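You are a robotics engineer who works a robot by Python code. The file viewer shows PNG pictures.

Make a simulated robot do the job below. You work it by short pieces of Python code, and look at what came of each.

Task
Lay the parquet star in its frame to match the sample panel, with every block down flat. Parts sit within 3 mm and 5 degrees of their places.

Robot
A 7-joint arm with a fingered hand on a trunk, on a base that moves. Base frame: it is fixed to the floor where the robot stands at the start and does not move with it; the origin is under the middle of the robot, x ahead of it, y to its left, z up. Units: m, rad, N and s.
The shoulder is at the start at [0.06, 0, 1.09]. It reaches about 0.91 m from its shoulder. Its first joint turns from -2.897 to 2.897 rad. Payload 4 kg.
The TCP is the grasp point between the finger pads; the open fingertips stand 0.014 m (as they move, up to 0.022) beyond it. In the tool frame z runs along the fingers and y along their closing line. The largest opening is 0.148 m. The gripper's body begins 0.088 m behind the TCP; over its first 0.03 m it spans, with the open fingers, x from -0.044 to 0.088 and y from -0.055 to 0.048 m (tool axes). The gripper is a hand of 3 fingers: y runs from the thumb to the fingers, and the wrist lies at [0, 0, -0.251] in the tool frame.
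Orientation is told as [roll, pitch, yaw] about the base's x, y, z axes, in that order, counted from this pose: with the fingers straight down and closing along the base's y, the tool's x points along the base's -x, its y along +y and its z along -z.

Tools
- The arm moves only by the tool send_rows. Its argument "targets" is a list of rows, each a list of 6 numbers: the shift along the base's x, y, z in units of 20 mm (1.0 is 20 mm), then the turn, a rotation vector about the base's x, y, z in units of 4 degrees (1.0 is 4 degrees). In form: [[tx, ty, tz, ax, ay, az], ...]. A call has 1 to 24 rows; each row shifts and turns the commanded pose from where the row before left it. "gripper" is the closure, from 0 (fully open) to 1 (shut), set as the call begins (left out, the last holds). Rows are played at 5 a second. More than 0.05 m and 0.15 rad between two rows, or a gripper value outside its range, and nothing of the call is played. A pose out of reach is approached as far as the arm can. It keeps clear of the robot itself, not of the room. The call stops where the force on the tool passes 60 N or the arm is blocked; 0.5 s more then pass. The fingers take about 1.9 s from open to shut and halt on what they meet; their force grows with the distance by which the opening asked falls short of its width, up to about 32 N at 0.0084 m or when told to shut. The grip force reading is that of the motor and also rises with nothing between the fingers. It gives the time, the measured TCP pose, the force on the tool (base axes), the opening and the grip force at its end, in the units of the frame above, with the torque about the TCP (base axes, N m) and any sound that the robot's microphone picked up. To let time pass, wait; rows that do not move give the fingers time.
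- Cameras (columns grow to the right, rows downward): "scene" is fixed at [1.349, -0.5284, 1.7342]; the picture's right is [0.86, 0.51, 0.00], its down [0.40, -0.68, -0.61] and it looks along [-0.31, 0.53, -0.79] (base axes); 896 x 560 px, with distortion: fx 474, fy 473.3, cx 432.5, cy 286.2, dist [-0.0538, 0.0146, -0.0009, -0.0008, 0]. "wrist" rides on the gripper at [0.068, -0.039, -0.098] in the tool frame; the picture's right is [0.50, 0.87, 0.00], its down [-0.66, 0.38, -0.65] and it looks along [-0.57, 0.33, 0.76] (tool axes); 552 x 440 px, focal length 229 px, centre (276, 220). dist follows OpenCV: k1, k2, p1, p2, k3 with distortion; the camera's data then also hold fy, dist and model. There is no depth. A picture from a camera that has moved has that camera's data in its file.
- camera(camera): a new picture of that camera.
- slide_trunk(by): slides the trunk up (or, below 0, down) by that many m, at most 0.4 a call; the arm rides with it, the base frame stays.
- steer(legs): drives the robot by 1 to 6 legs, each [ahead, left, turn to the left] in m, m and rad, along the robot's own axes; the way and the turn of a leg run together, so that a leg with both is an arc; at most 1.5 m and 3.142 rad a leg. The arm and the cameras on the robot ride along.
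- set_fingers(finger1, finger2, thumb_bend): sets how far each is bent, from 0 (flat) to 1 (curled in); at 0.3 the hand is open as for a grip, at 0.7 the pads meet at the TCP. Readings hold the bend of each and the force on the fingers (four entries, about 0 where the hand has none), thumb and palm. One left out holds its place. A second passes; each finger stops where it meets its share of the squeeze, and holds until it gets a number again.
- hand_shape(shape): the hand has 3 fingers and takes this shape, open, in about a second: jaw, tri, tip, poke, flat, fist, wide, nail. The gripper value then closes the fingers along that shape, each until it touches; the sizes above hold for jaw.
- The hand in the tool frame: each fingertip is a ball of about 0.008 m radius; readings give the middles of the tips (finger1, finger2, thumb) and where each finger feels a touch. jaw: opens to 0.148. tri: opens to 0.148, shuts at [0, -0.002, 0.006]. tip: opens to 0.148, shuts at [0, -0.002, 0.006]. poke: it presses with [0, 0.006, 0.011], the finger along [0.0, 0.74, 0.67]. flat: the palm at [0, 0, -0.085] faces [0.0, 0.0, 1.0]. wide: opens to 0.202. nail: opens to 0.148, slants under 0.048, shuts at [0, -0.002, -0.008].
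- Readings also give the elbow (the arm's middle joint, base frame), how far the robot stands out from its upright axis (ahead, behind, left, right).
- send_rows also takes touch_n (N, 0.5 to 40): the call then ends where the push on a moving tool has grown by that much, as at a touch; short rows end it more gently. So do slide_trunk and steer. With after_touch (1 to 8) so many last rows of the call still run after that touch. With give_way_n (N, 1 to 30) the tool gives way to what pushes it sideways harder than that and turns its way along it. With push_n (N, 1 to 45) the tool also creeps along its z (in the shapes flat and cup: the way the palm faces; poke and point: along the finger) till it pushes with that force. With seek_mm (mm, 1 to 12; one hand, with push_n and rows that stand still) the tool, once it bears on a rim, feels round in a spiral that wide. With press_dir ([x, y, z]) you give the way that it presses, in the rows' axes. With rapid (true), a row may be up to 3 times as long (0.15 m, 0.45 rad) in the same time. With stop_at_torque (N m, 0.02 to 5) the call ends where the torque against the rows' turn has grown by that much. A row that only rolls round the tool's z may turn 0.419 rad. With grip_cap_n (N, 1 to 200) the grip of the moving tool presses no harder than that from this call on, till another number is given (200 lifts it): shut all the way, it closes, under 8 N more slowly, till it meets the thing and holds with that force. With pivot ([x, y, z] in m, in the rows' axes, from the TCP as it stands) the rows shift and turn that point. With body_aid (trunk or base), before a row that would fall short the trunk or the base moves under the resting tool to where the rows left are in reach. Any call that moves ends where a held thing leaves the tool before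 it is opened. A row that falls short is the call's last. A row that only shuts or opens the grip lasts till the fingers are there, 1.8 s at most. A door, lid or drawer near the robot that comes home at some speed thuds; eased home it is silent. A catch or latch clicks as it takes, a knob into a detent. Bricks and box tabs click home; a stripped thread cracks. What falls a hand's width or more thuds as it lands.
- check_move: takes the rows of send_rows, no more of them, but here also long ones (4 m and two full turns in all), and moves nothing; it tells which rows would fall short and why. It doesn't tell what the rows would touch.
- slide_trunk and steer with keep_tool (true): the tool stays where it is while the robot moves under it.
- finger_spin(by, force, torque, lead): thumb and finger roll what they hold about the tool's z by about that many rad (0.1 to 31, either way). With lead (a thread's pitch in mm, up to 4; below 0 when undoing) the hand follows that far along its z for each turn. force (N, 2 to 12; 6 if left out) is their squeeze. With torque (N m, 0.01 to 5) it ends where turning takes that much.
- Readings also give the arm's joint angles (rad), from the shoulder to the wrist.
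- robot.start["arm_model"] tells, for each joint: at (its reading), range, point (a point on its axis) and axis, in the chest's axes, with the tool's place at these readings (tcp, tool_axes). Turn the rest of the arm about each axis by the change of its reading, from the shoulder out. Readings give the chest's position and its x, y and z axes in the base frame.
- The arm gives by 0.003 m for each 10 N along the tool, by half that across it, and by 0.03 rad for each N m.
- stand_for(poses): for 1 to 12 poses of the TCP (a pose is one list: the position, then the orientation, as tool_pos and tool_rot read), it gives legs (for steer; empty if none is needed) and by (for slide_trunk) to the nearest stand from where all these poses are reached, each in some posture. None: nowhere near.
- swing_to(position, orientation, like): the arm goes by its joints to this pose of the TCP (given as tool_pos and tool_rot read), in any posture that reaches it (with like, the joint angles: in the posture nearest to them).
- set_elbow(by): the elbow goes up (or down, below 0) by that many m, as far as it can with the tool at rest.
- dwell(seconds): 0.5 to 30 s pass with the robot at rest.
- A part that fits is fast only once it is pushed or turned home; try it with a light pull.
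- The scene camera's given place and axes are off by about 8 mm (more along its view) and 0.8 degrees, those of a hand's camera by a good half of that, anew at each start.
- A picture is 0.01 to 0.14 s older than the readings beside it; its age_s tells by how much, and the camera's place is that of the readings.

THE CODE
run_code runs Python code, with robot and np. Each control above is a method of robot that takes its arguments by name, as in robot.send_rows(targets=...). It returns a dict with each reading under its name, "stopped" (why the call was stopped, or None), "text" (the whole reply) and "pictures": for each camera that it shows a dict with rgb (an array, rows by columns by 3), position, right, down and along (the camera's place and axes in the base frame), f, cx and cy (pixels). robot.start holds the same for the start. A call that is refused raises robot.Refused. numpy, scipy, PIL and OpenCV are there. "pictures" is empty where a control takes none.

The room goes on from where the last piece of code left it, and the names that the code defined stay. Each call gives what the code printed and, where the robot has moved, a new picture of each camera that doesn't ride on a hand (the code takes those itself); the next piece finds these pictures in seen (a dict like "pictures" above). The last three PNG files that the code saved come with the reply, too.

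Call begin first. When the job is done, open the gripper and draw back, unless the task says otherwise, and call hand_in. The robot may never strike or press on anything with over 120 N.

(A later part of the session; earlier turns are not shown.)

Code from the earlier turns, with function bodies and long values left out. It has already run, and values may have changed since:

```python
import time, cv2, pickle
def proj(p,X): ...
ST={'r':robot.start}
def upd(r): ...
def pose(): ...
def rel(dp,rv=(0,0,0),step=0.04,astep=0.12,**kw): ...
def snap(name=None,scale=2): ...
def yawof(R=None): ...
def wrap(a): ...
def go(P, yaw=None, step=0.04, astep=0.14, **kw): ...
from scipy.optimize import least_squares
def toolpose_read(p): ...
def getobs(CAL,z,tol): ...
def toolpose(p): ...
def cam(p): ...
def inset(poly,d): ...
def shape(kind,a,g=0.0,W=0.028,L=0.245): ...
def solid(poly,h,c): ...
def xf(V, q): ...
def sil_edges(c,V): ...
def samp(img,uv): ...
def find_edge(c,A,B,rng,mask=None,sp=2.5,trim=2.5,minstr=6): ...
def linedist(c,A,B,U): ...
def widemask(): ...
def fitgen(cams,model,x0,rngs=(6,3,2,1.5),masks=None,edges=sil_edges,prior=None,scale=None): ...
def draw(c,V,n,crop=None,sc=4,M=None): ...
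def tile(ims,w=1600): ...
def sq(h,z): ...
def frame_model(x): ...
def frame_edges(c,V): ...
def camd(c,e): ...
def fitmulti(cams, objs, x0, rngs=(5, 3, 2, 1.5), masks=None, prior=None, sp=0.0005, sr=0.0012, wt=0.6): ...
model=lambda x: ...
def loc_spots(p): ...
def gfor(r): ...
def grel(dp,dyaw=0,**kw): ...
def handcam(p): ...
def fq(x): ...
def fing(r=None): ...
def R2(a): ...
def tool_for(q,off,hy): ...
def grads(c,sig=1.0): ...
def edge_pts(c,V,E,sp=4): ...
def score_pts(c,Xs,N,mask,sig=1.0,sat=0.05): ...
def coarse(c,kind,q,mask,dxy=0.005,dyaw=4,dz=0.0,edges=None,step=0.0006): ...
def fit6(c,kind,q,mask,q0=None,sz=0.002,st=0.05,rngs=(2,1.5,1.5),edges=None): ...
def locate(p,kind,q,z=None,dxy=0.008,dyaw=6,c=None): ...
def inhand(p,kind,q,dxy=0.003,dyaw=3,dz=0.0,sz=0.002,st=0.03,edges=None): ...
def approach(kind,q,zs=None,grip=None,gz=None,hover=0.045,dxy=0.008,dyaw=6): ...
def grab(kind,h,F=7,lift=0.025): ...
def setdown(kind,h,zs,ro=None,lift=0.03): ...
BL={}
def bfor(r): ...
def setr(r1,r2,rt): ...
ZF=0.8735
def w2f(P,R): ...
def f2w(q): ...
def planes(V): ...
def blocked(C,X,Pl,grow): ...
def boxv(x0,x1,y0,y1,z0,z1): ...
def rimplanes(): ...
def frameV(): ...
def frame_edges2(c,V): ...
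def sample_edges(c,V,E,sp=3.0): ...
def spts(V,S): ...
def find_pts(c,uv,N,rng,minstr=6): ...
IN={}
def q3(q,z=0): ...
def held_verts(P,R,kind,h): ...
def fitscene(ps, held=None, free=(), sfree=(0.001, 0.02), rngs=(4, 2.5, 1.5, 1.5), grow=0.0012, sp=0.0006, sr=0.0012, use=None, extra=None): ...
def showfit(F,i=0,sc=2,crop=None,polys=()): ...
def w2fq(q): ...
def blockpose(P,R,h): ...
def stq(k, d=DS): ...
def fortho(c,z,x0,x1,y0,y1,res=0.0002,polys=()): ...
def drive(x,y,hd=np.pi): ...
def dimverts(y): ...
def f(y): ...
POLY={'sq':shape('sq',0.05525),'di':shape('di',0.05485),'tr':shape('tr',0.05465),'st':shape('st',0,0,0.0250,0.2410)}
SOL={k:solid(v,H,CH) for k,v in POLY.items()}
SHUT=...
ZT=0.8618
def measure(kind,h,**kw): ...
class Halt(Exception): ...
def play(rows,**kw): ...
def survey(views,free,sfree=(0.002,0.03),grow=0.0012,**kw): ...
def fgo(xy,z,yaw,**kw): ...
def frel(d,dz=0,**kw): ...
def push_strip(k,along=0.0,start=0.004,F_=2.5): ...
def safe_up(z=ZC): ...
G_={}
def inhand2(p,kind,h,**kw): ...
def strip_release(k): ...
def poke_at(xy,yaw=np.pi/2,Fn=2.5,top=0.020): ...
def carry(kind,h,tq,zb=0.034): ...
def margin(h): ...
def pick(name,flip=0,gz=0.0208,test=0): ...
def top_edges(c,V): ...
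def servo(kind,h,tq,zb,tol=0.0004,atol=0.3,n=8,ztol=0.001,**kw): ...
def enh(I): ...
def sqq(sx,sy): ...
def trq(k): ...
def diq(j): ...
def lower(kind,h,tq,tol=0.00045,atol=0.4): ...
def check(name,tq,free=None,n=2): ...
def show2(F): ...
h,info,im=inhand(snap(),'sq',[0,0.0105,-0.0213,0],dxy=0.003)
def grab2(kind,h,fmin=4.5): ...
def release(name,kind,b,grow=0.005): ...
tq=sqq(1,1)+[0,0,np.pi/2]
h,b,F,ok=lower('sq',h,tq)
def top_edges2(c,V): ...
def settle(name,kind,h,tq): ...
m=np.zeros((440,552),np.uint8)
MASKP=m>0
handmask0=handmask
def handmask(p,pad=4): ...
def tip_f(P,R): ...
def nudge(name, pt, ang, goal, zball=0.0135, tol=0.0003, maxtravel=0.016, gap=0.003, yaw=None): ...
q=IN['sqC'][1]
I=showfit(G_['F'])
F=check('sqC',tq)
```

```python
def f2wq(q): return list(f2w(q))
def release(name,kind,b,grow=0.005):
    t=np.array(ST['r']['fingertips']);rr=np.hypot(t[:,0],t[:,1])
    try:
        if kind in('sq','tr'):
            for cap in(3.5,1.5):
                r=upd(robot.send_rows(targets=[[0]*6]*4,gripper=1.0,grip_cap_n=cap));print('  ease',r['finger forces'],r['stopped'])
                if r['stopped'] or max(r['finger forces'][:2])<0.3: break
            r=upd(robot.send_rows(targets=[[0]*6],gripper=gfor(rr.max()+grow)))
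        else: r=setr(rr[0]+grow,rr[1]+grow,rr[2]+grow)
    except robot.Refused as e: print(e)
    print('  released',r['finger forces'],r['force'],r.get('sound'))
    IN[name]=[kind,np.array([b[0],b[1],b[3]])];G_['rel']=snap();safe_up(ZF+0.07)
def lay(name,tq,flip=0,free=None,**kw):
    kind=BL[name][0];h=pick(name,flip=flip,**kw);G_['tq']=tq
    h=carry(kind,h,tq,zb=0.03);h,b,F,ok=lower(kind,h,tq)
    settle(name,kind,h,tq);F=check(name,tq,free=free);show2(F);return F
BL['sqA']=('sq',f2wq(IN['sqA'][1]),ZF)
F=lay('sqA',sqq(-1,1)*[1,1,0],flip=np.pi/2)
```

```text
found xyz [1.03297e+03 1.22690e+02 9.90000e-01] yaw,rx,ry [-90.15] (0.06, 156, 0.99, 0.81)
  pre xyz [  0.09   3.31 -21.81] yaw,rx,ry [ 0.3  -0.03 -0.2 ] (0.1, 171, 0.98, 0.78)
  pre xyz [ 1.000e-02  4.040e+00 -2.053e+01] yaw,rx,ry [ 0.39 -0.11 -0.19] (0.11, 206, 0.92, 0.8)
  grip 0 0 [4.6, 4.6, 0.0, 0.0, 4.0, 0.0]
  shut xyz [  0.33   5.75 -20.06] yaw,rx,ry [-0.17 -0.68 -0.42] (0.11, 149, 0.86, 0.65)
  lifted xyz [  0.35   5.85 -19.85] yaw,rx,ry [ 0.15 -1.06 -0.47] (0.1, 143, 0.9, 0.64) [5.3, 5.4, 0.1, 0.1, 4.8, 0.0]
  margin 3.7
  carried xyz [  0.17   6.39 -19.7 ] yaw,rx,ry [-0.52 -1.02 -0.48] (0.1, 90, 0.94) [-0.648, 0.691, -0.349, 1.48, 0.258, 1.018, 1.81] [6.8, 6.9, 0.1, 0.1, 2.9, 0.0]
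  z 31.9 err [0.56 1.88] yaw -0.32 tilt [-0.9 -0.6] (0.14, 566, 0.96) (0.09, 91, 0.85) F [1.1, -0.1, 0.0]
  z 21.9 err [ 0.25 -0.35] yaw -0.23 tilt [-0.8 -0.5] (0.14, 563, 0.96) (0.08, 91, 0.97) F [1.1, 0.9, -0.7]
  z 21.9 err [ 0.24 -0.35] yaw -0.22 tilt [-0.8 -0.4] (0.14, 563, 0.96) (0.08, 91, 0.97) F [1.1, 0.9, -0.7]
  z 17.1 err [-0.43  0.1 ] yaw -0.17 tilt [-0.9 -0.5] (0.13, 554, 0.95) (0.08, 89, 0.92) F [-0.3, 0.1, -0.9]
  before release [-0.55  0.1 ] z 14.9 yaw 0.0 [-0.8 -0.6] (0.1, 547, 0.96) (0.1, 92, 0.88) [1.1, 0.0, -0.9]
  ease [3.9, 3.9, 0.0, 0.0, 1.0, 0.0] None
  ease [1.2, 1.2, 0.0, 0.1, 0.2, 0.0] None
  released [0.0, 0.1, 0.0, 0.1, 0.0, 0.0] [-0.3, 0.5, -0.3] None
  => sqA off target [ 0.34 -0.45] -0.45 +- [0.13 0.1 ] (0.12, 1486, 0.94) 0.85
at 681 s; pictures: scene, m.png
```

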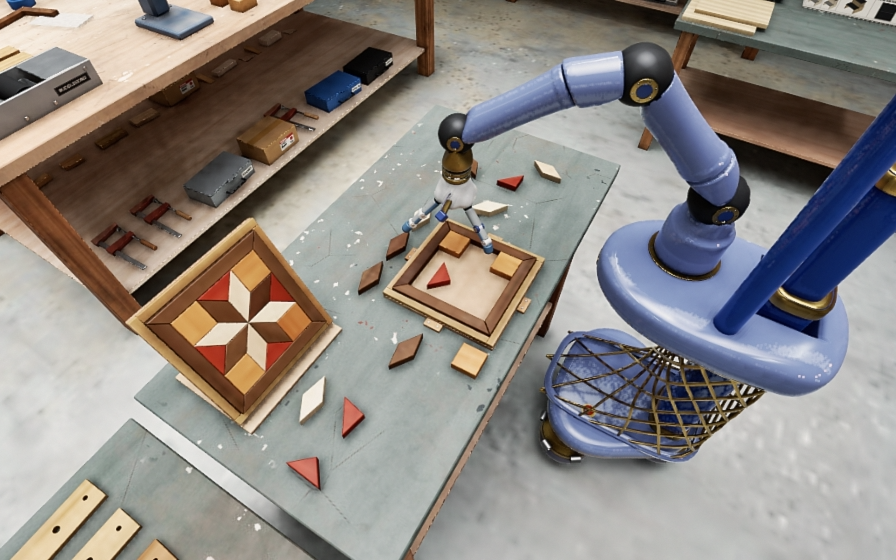

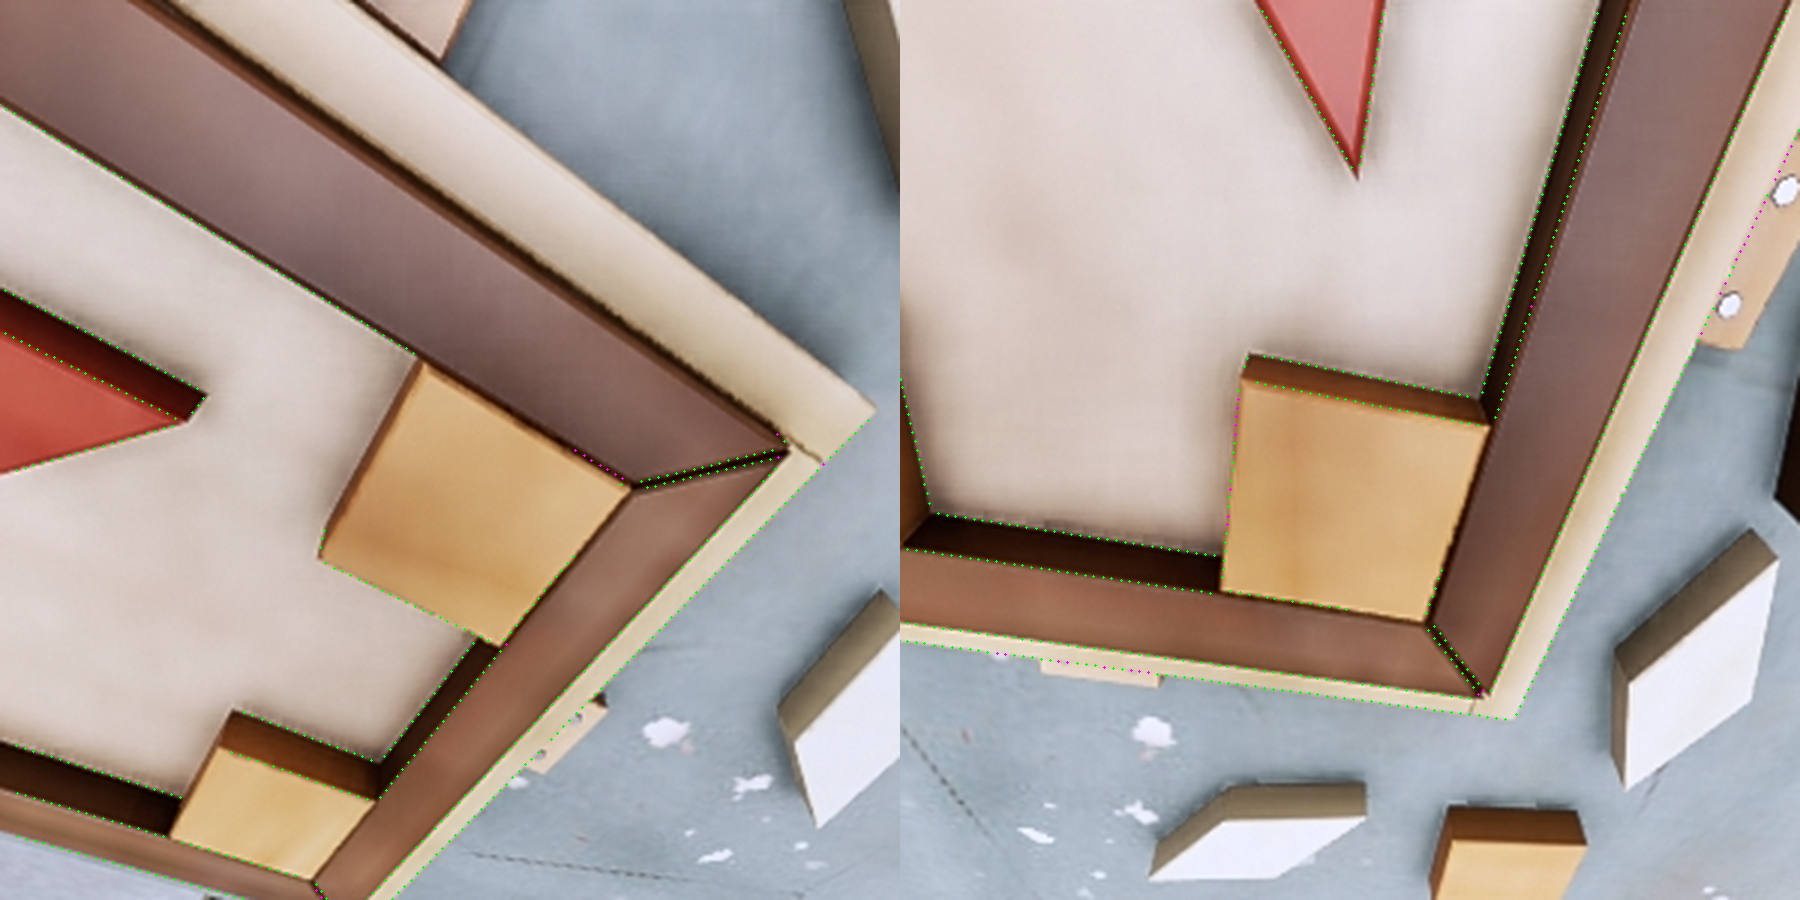

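```python
BL['trA']=('tr',f2wq(IN['trA'][1]),ZF)
F=lay('trA',trq(1));I1=[showfit(F,i,sc=3,crop=(126,0,426,300)) for i in range(2)]
F=lay('sqB',sqq(1,-1)+[0,0,np.pi/2],flip=np.pi/2)
tile(I1+[showfit(F,i,sc=3,crop=(126,0,426,300)) for i in range(2)],1800).resize((1500,1500)).save('m.png')
```

```text
found xyz [1.01804e+03 5.07300e+01 9.00000e-01] yaw,rx,ry [-90.58] (0.09, 146, 0.86, 0.82)
  pre xyz [ -0.33  -0.75 -19.5 ] yaw,rx,ry [ 0.08 -0.05 -0.01] (0.12, 164, 0.85, 0.82)
  pre xyz [ -0.04  -1.77 -21.14] yaw,rx,ry [ 0.1  -0.03  0.01] (0.07, 168, 0.85, 0.82)
  pre xyz [  0.17  -0.03 -20.95] yaw,rx,ry [ 0.09 -0.07  0.  ] (0.1, 158, 0.85, 0.81)
  grip 0 0 [4.6, 4.8, 0.0, 0.0, 5.4, 0.0]
  shut xyz [ -0.07   1.61 -20.34] yaw,rx,ry [-0.19 -0.05  0.01] (0.09, 109, 0.94, 0.67)
  lifted xyz [-2.000e-02  1.840e+00 -2.038e+01] yaw,rx,ry [-0.36  0.03 -0.24] (0.09, 110, 0.88, 0.66) [4.7, 5.3, 0.0, 0.0, 5.6, 0.1]
  margin 2.8
  carried xyz [ -0.65   1.48 -20.39] yaw,rx,ry [-0.27  0.06 -0.18] (0.24, 52, 0.73) [-0.127, 0.511, 0.384, 1.803, -0.23, 0.878, -0.962] [5.1, 5.4, 0.1, 0.0, 6.6, 0.0]
  z 30.1 err [1.42 0.77] yaw 1.04 tilt [-0.   0.4] (0.32, 478, 0.88) (0.16, 53, 0.96) F [-0.6, 0.1, -1.1]
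  z 23.3 err [ 0.22 -0.36] yaw -0.5 tilt [0.1 0.3] (0.32, 513, 0.79) (0.14, 53, 0.92) F [-0.3, -0.5, -0.5]
  z 23.0 err [ 0.1  -0.42] yaw 0.01 tilt [0.  0.4] (0.31, 504, 0.81) (0.17, 53, 0.94) F [-0.4, 0.4, 0.0]
  z 23.0 err [ 0.13 -0.44] yaw 0.04 tilt [0.  0.4] (0.31, 505, 0.81) (0.17, 53, 0.92) F [-0.4, 0.4, 0.0]
  z 17.0 err [-1.11  0.18] yaw 0.04 tilt [0.1 0.3] (0.26, 475, 0.87) (0.11, 53, 0.94) F [0.3, 0.2, 0.7]
  z 16.7 err [-0.29  0.58] yaw 0.13 tilt [0.1 0.4] (0.24, 481, 0.86) (0.15, 52, 0.96) F [-0.5, 0.2, -0.2]
  z 16.4 err [ 0.27 -0.21] yaw -0.43 tilt [0.1 0.4] (0.26, 482, 0.81) (0.11, 52, 0.96) F [-0.1, 0.7, -0.4]
  z 16.4 err [ 0.24 -0.15] yaw -0.5 tilt [0.1 0.3] (0.27, 484, 0.83) (0.15, 51, 0.96) F [-0.9, 0.3, -0.1]
  z 16.8 err [0.24 0.56] yaw 0.13 tilt [0.  0.4] (0.25, 444, 0.9) (0.12, 51, 0.94) F [-0.1, -0.3, -0.1]
  z 16.5 err [0.2  0.29] yaw 0.07 tilt [0.1 0.4] (0.26, 482, 0.84) (0.1, 51, 0.94) F [0.1, 0.0, -0.3]
  before release [-0.04  0.1 ] z 13.4 yaw 0.0 [0.1 0.3] (0.25, 474, 0.82) (0.15, 53, 0.94) [-0.7, -0.2, 0.3]
  ease [2.4, 2.7, 0.0, 0.0, 4.1, 0.1] None
  ease [1.0, 1.0, 0.1, 0.1, 1.9, 0.1] None
  released [0.0, 0.0, 0.0, 0.0, 0.1, 0.0] [0.0, 0.1, -0.6] None
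  => trA off target [-0.87  0.36] 0.13 +- [0.19 0.17] (0.2, 1397, 0.84) 0.85
found xyz [8.9532e+02 3.2517e+02 2.5000e-01] yaw,rx,ry [95.48] (0.12, 163, 0.94, 0.77)
  pre xyz [ -0.7    1.29 -22.25] yaw,rx,ry [-0.04  0.   -0.16] (0.1, 173, 0.99, 0.73)
  pre xyz [  0.44   3.83 -20.41] yaw,rx,ry [-0.08 -0.09 -0.19] (0.12, 205, 0.97, 0.75)
  grip 0 0 [5.2, 5.2, 0.0, 0.1, 4.3, 0.0]
  shut xyz [  0.26   4.4  -19.88] yaw,rx,ry [-0.57 -0.04 -0.44] (0.1, 146, 0.91, 0.62)
  lifted xyz [-1.000e-02  4.430e+00 -1.941e+01] yaw,rx,ry [-0.06 -0.92  0.71] (0.09, 146, 0.84, 0.62) [5.4, 5.4, 0.0, 0.1, 4.8, 0.0]
  margin 4.4
  carried xyz [ -0.54   4.94 -19.35] yaw,rx,ry [-0.41 -0.9   0.48] (0.08, 87, 0.91) [-0.468, 0.581, 0.414, 1.688, -0.279, 0.934, -0.583] [6.4, 6.2, 0.0, 0.0, 3.6, 0.0]
  z 30.5 err [1.52 0.15] yaw -0.5 tilt [ 1.  -0.6] (0.15, 499, 0.88) (0.1, 89, 0.96) F [0.9, -0.6, 0.1]
  z 22.2 err [-0.15 -0.37] yaw -0.42 tilt [ 1.  -0.7] (0.15, 499, 0.87) (0.11, 90, 0.94) F [1.1, -0.2, -0.2]
  z 23.0 err [0.54 0.1 ] yaw 0.09 tilt [ 1.  -0.6] (0.15, 498, 0.85) (0.11, 90, 0.94) F [1.1, -0.7, -0.4]
  z 23.0 err [0.55 0.1 ] yaw 0.11 tilt [ 1.  -0.6] (0.15, 497, 0.85) (0.11, 90, 0.93) F [1.1, -0.7, -0.4]
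  touch [1.1276, 0.0236, 0.9107] [0.3, 1.3, -1.6]
  touched at xyz [ 68.62 -67.92  18.52] yaw,rx,ry [179.96   1.02  -0.41] [[0.0278, 0.019, 0.0043], [-0.0278, 0.0178, 0.0058], [0.0004, -0.0219, 0.0068]] [6.1, 6.5, 0.0, 0.1, 3.9, 0.0]
  before release [0.67 0.2 ] z 15.8 yaw 0.07 [ 1.  -0.4] (0.14, 495, 0.86) (0.12, 91, 0.89) [0.4, 2.1, -0.3]
  ease [3.7, 3.9, 0.1, 0.1, 0.9, 0.0] None
  ease [1.7, 1.8, 0.0, 0.0, 0.5, 0.0] None
  released [0.0, 0.1, 0.0, 0.0, 0.0, 0.0] [-0.3, 0.6, 0.2] None
  => sqB off target [-0.41  0.35] -0.12 +- [0.15 0.11] (0.16, 1271, 0.85) 0.83
at 737 s; pictures: scene, m.png
```

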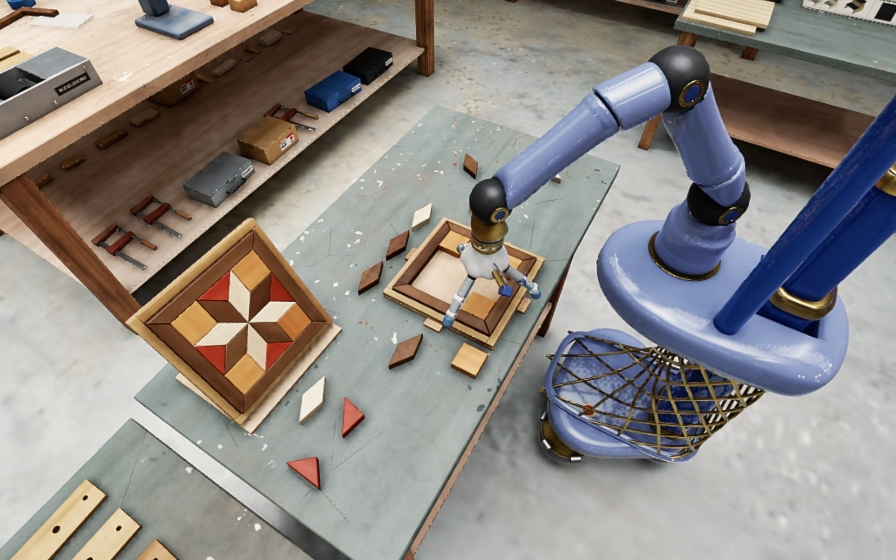

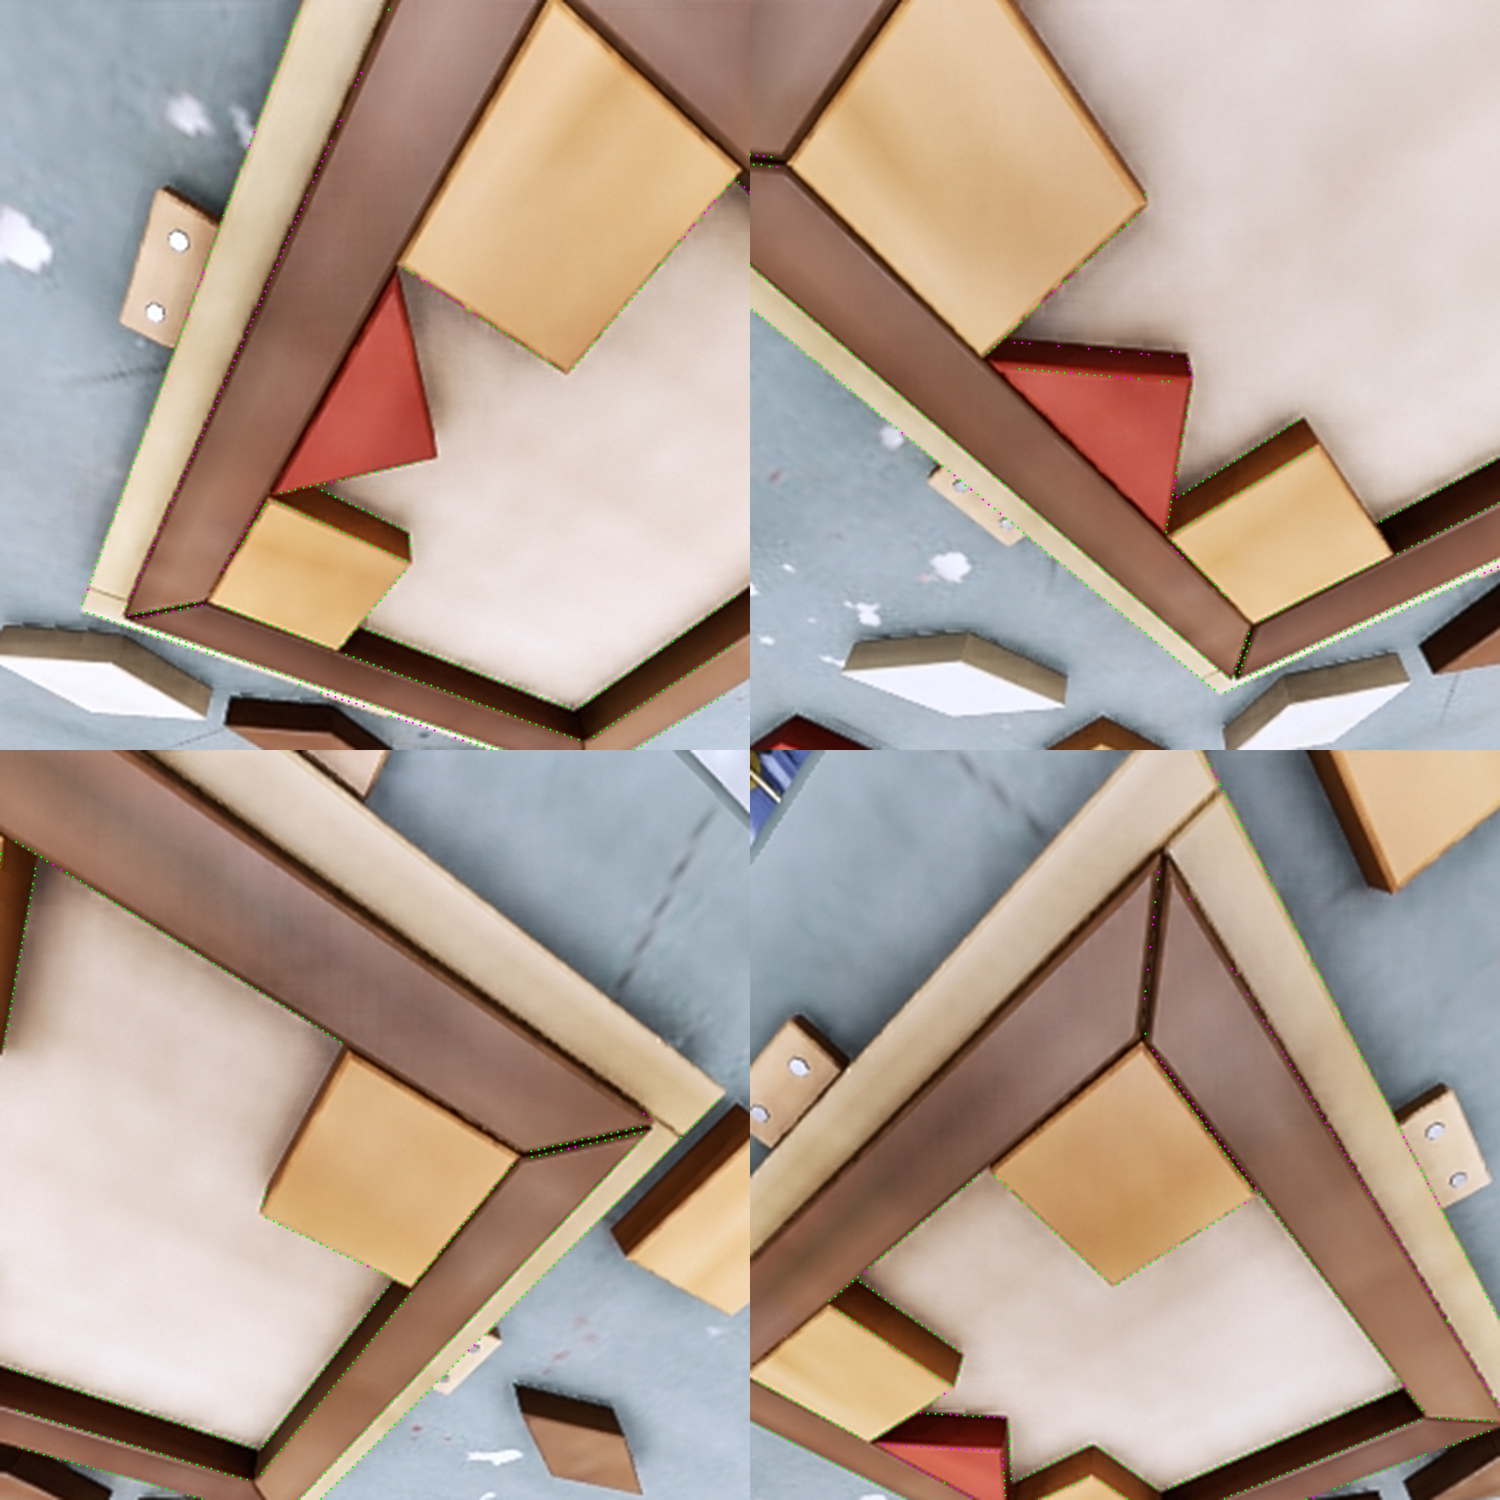

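```python
def flat(F,names,grow=0.0012,rngs=(2.5,1.5,1.5)):
    out={}
    for k in names:
        kind,q=IN[k];x=np.r_[q3(q),0,0];PL=[planes(xf(SOL[a],q3(b))) for m,(a,b) in IN.items() if m!=k]+rimplanes()
        for rng in rngs:
            V=xf(SOL[kind],x);M=[]
            for c,p in zip(F['cams'],F['ps']):
                S=sample_edges(c,V,top_edges2(c,V));
                if not len(S): continue
                X=spts(V,S);uv=proj(c,X);ok=~handmask(p,3)[np.round(uv[:,1]).astype(int),np.round(uv[:,0]).astype(int)]
                for Pl in PL: ok&=~blocked(c['position'],X,Pl,grow)
                if ok.sum()<2: continue
                S=S[ok];U,g=find_pts(c,uv[ok],S[:,3:],rng);M.append((c,S[g],U[g]))
            def f(x):
                V=xf(SOL[kind],x);r=np.concatenate([((proj(c,spts(V,S))-U)*S[:,3:]).sum(1) for c,S,U in M]);kk=max(.35,rng/5)
                return np.r_[np.sign(r)*kk*np.sqrt(np.log1p((r/kk)**2))/0.8,x[2]/0.003,x[4:]/0.05,(x[:2]-q[:2])/0.003]
            s=least_squares(f,x,x_scale='jac',max_nfev=20);x=s.x
        print('  ',k,fq(x),len(s.fun),round(float(np.median(np.abs(s.fun))*0.8),2));out[k]=x
    return out
def ring(z=0.955,yaws=(-45,45,135,225),r=0.0): return [([1.061+r*np.cos(np.radians(y+30)),0.088+r*np.sin(np.radians(y+30)),z],y) for y in yaws]
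F=survey(ring(r=0.02),list(IN),sfree=(0.001,0.02))
flat(F,['sqA','sqB','sqC','trA'])
tile([showfit(F,i,sc=2,crop=(50,0,500,330)) for i in range(4)],1800).save('m.png')
```

```text
(0.11, 4340, 0.96)
   stN [-109.06   -0.8   -89.96] +- [0.06 0.38 0.05]
   stC [-7.6000e-01 -1.0907e+02  7.0000e-02] +- [0.36 0.06 0.05]
   stD [108.99   0.11  90.11] +- [0.06 0.33 0.05]
   stB [  0.6  109.04 180.07] +- [0.38 0.07 0.06]
   sqC [67.92 68.26 89.73] +- [0.09 0.09 0.15]
   sqA [-67.86  67.7   -0.57] +- [0.08 0.1  0.16]
   trA [ 8.0000e-02  7.9130e+01 -1.7969e+02] +- [0.1  0.08 0.13]
   sqB [  67.65  -67.6  -179.98] +- [0.08 0.09 0.14]
   sqA xyz [-67.92  67.82   0.12] yaw,rx,ry [-0.75  0.46  0.44] 331 0.1
   sqB xyz [ 67.72 -67.62   0.07] yaw,rx,ry [-1.8e+02 -9.0e-02 -4.6e-01] 402 0.1
   sqC xyz [6.805e+01 6.829e+01 1.000e-02] yaw,rx,ry [89.71  0.13 -0.44] 272 0.11
   trA xyz [ 0.09 79.13  0.08] yaw,rx,ry [-1.7966e+02  2.5000e-01  5.0000e-02] 339 0.12
at 749 s; pictures: scene, m.png
```

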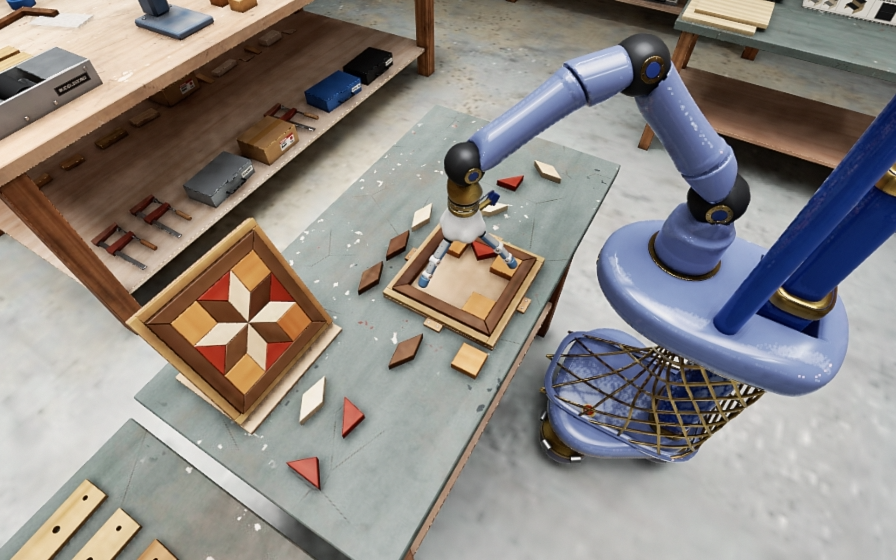

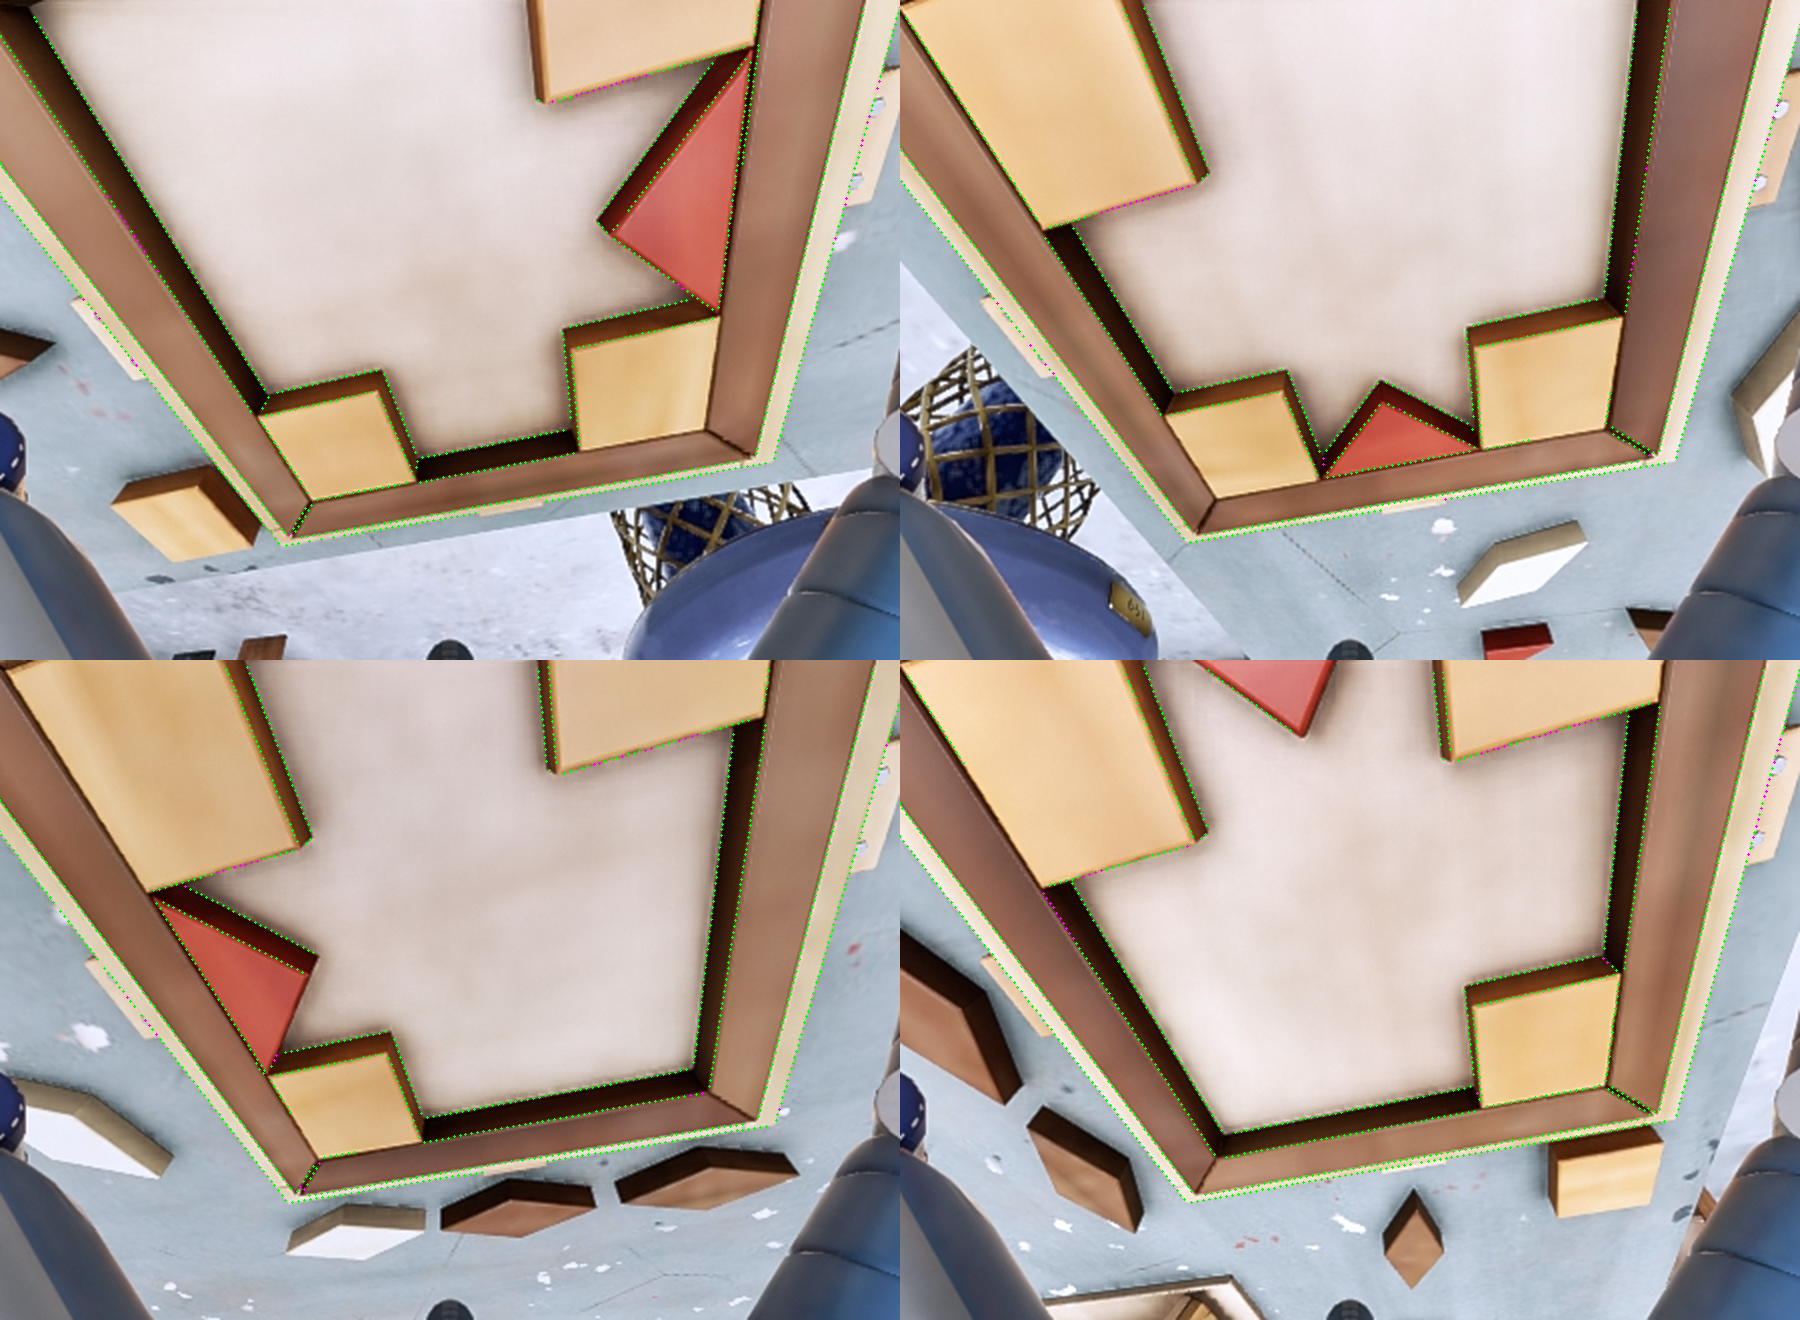

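```python
def check(name,tq,free=None,n=2):
    upd(robot.hand_shape(shape='wide'));w=f2w(IN[name][1]);q=IN[name][1];ps=[]
    bx,by,_=ST['r']['robot x, y, heading'];c0=np.arctan2(w[1]-by,w[0]-bx)-np.pi/2;y0=yawof()
    # look at the block from the middle of the frame, from two sides
    a=np.arctan2(q[1],q[0])-np.radians(30);ys=[c0+np.clip(wrap(a+d-c0),-2.8,2.8) for d in np.radians([-35,35])]
    ys.sort(key=lambda y:abs((y-c0)-wrap(y0-c0)))
    for y in ys:
        t=f2w([q[0]*0.7,q[1]*0.7,0]);go([t[0],t[1],ZF+0.068],y);ps.append(snap())
    kind=IN[name][0];F0=fitscene(ps,use=[k for k in ['frame']+list(IN) if k!=name]);best=None
    for c,p in zip(F0['cams'],ps):
        qc,s=coarse(c,kind,q3(q),handmask(p),0.004,3,edges=lambda c,V:[e for e in top_edges(c,V) if min(e)>=len(V)//3])
        if best is None or s>best[1]: best=(qc,s)
    res=[]
    for st in(q,best[0][[0,1,3]]):
        IN[name][1]=np.array(st);F=fitscene(ps,free=[name]+(free or []),sfree=(0.001,0.02),rngs=(3,2,1.5,1.5));F['ps']=ps
        res.append((sum(np.exp(-0.5*(r/0.4)**2).sum() for m,r in zip(F['M'],F['rr']) if m[1]==name),F))
    sc,F=max(res,key=lambda t:t[0])
    for k,v in F['q'].items(): IN[k][1]=v
    rr=np.concatenate([r for m,r in zip(F['M'],F['rr']) if m[1]==name])
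    d=IN[name][1]-tq;print('  =>',name,'off target',np.round(d[:2]*1e3,2),round(np.degrees(wrap(d[2])),2),'+-',np.round(F['sdq'][name][:2]*1e3,2),F['info'],'own',len(rr),round(float((np.abs(rr)<0.6).mean()),2))
    for k in free or []: print('    ',k,np.round(IN[k][1]*[1e3,1e3,57.296],2))
    flat(F,[name]);return F
F=lay('trB',trq(0));I1=[showfit(F,i,sc=3,crop=(126,0,426,300)) for i in range(2)]
go([1.10,0.25,0.99],np.radians(90));drive(1.545,-0.03)
F=lay('sqD',sqq(-1,-1)+[0,0,np.pi],flip=0)
tile(I1+[showfit(F,i,sc=3,crop=(126,0,426,300)) for i in range(2)],1800).resize((1500,1500)).save('m.png')
```

```text
found xyz [1.01958e+03 4.39930e+02 8.30000e-01] yaw,rx,ry [-135.63] (0.11, 152, 0.95, 0.84)
  pre xyz [  1.14  -0.62 -19.69] yaw,rx,ry [-0.26  0.04 -0.  ] (0.08, 160, 0.91, 0.81)
  pre xyz [ -0.33  -0.44 -20.39] yaw,rx,ry [-0.25  0.02  0.01] (0.12, 167, 0.88, 0.81)
  grip 0 0 [5.0, 5.4, 0.0, 0.0, 5.8, 0.0]
  shut xyz [  0.48  -0.78 -21.57] yaw,rx,ry [-0.2   0.43  0.02] (0.12, 108, 0.84, 0.66)
  lifted xyz [  0.72  -0.94 -21.67] yaw,rx,ry [-0.29  0.06  0.2 ] (0.14, 108, 0.79, 0.65) [5.0, 5.4, 0.1, 0.1, 6.0, 0.1]
  margin 2.2
  carried xyz [ -0.39   0.25 -21.69] yaw,rx,ry [-1.39  0.05  0.19] (0.13, 57, 0.82) [-0.571, 0.435, 0.134, 1.897, -0.079, 0.812, 0.752] [5.4, 5.0, 0.1, 0.0, 6.8, 0.1]
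  z 31.2 err [-0.62  0.2 ] yaw -0.56 tilt [-0.3  0.2] (0.27, 649, 0.8) (0.12, 57, 0.86) F [-0.9, 0.5, 0.5]
  z 22.5 err [-0.06  0.15] yaw -0.15 tilt [-0.3  0.1] (0.23, 583, 0.8) (0.11, 54, 0.89) F [-0.5, 0.5, 0.1]
  z 22.5 err [-0.05  0.15] yaw -0.18 tilt [-0.3  0.1] (0.22, 585, 0.8) (0.12, 54, 0.89) F [-0.5, 0.5, 0.1]
  touch [1.14, 0.0877, 0.9113] [-1.2, 0.5, 1.1]
  touched at xyz [78.4   0.51 16.16] yaw,rx,ry [90.06 -0.33  0.1 ] [[0.0161, 0.0076, 0.006], [-0.014, 0.0058, 0.0062], [0.0, -0.0178, 0.0063]] [5.5, 5.5, 0.0, 0.0, 6.9, 0.0]
  touch [1.1402, 0.0876, 0.9112] [-0.5, -0.8, 1.5]
  before release [-0.63  0.06] z 17.0 yaw 0.09 [-0.3  0.2] (0.21, 561, 0.79) (0.13, 52, 0.88) [-2.2, 0.3, 1.3]
  ease [2.9, 2.6, 0.0, 0.0, 3.5, 0.0] None
  ease [1.1, 1.6, 0.0, 0.0, 1.7, 0.1] None
  released [0.2, 0.1, 0.1, 0.0, 0.1, 0.1] [0.6, 0.4, 0.3] None
  => trB off target [-2.02 -0.78] 0.36 +- [0.08 0.13] (0.15, 1992, 0.95) own 152 0.97
   trB xyz [78.21 -0.83 -0.63] yaw,rx,ry [90.33 -0.11  0.2 ] 157 0.11
base [1.5473, -0.0252, 3.131]
found xyz [ 1.16627e+03 -9.85500e+01  2.80000e-01] yaw,rx,ry [0.14] (0.11, 160, 0.98, 0.79)
  pre xyz [ 1.000e-02  4.290e+00 -2.071e+01] yaw,rx,ry [ 0.07  0.03 -0.16] (0.1, 204, 0.99, 0.78)
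  grip 0 0 [5.0, 5.2, 0.0, 0.1, 4.6, 0.0]
  shut xyz [  0.12   7.06 -20.07] yaw,rx,ry [ 0.67  0.07 -0.07] (0.1, 140, 0.94, 0.64)
  lifted xyz [  0.23   7.14 -20.08] yaw,rx,ry [ 0.43 -0.01 -0.22] (0.17, 139, 0.93, 0.64) [5.2, 5.4, 0.1, 0.0, 4.6, 0.1]
  margin 3.3
  carried xyz [  1.19   7.79 -20.24] yaw,rx,ry [ 0.03 -0.04  0.08] (0.15, 92, 0.7) [0.449, 0.63, 0.487, 1.635, -0.347, 0.96, -1.396] [6.4, 6.1, 0.0, 0.0, 2.5, 0.0]
  z 30.8 err [-0.95 -2.23] yaw -0.3 tilt [-0.   0.2] (0.14, 551, 0.96) (0.13, 93, 0.78) F [0.0, -0.3, 0.0]
  z 22.2 err [2.39 1.3 ] yaw -0.32 tilt [-0.1 -0.5] (0.14, 605, 0.98) (0.23, 93, 0.85) F [0.4, 0.1, -0.1]
  z 22.2 err [-0.54 -0.28] yaw -0.33 tilt [-0.1 -0.5] (0.15, 590, 0.96) (0.22, 94, 0.85) F [0.3, -0.2, -1.2]
  z 22.2 err [-0.58 -0.28] yaw -0.34 tilt [-0.1 -0.5] (0.14, 585, 0.96) (0.22, 93, 0.85) F [0.3, -0.2, -1.2]
  z 16.6 err [-0.4   0.54] yaw 0.18 tilt [-0.3 -0.6] (0.15, 587, 0.95) (0.21, 91, 0.9) F [0.6, 0.0, -0.8]
  z 16.8 err [-0.41  0.47] yaw 0.09 tilt [-0.3 -0.6] (0.15, 590, 0.95) (0.22, 91, 0.88) F [0.1, -0.3, -0.5]
  z 16.4 err [-0.21 -0.1 ] yaw 0.04 tilt [-0.3 -0.6] (0.15, 585, 0.94) (0.18, 93, 0.76) F [0.4, 1.1, -0.1]
  before release [-0.31 -0.04] z 14.1 yaw 0.06 [-0.3 -0.6] (0.17, 586, 0.95) (0.18, 91, 0.76) [-1.3, 0.9, 0.0]
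  ease [3.2, 3.5, 0.0, 0.0, 1.2, 0.0] None
  ease [1.2, 1.3, 0.1, 0.0, 0.6, 0.0] None
  released [0.0, 0.0, 0.0, 0.0, 0.0, 0.0] [-0.1, 0.6, -0.5] None
  => sqD off target [-0.03  0.26] 0.08 +- [0.13 0.13] (0.13, 1763, 0.97) own 92 1.0
   sqD xyz [-68.68 -68.4   -0.96] yaw,rx,ry [-1.7988e+02 -1.9000e-01  1.5000e-01] 97 0.08
at 824 s; pictures: scene, m.png
```

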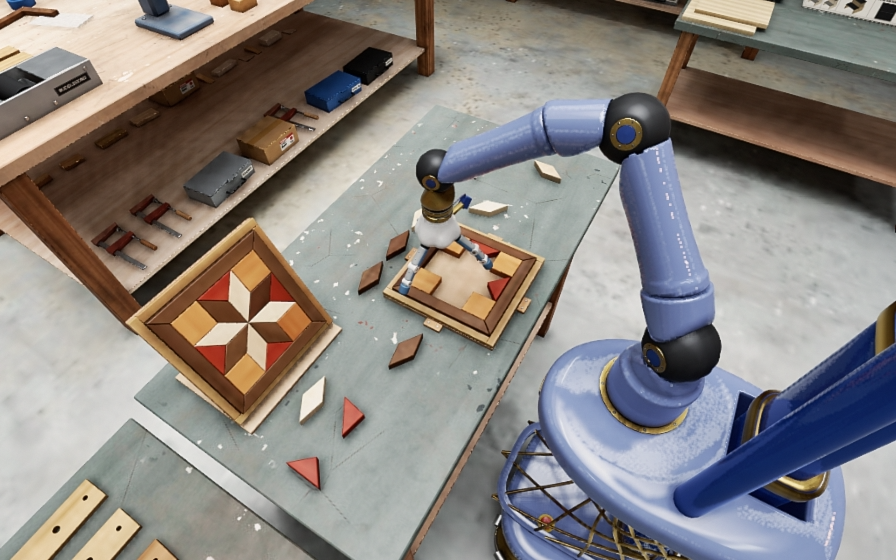

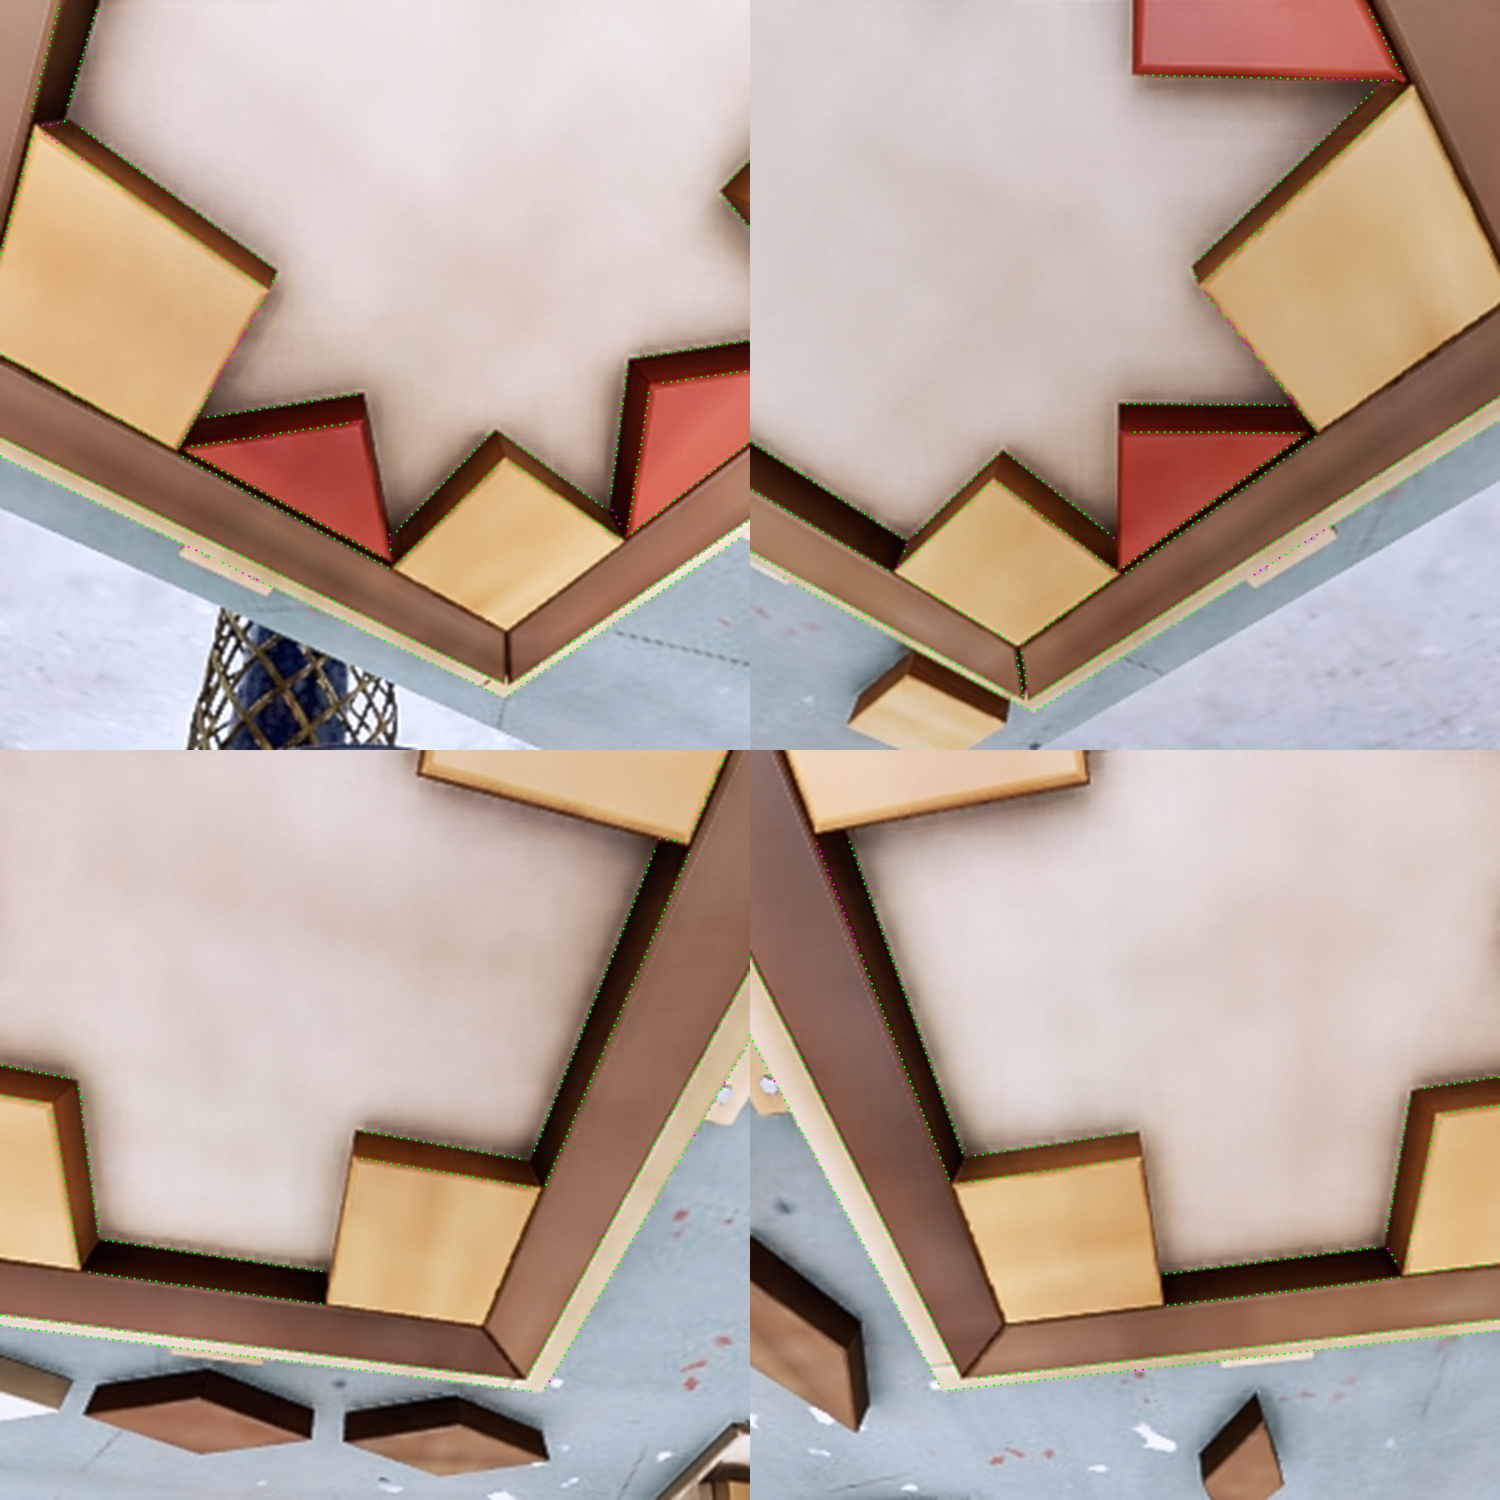

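```python
def side_pt(name,ang):
    # where the line through the block's centroid along ang enters the block
    kind,q=IN[name];P=POLY[kind]@R2(q[2]).T+q[:2];c=P.mean(0);u=np.array([np.cos(ang),np.sin(ang)]);best=None
    for i in range(len(P)):
        a,b=P[i],P[(i+1)%len(P)]
        try: s,t=np.linalg.solve(np.c_[b-a,u],c-a)
        except: continue
        if -1e-6<=s<=1+1e-6 and t>0: best=a+s*(b-a)
    return best
print(side_pt('trB',np.pi/4),IN['trB'][1])
q=IN['trB'][1];d=trq(0)[:2]-q[:2];u=np.array([1,1])/np.sqrt(2)
nudge('trB',side_pt('trB',np.pi/4),np.pi/4,d@u)
F=check('trB',trq(0));show2(F)
```

```text
[ 0.06805947 -0.01364109] [ 7.78154268e-02 -7.79191240e-04  1.57702913e+00]
   nudge 0.0 moved -0.09 [77.8  -0.89 90.17] (0.25, 712, 0.78) [0.3, 0.4, -0.1] 0.1
   nudge 1.2 moved -0.12 [77.81 -0.94 90.16] (0.26, 717, 0.8) [0.5, -0.2, 0.6] 0.0
   nudge 2.4 moved -0.08 [77.81 -0.88 90.21] (0.24, 711, 0.79) [-0.9, 0.0, 0.0] 0.0
   nudge 3.6 moved 0.7 [78.4  -0.37 90.27] (0.25, 703, 0.82) [0.1, -0.5, -1.3] 0.2
   nudge 4.4 moved 0.75 [78.44 -0.34 90.19] (0.25, 706, 0.82) [-0.1, -0.5, 0.3] 0.1
   nudge 5.1 moved 1.49 [7.907e+01 8.000e-02 9.031e+01] (0.28, 701, 0.83) [-0.3, 0.6, -0.1] 0.1
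   nudge 5.5 moved 1.54 [79.09  0.12 90.43] (0.28, 696, 0.84) [0.4, 0.6, -0.1] 0.0
   nudge 5.9 moved 1.59 [79.11  0.17 90.45] (0.27, 698, 0.84) [0.5, 0.5, 0.4] 0.0
   nudge 6.3 moved 2.31 [79.73  0.58 90.22] (0.27, 697, 0.85) [-0.9, -0.6, 0.2] 0.1
  => trB off target [-0.03  0.74] 0.66 +- [0.12 0.14] (0.15, 1933, 0.96) own 87 0.97
   trB xyz [ 7.99e+01  6.30e-01 -4.00e-02] yaw,rx,ry [90.57 -0.32 -0.26] 92 0.07
at 846 s; pictures: scene, m.png
```

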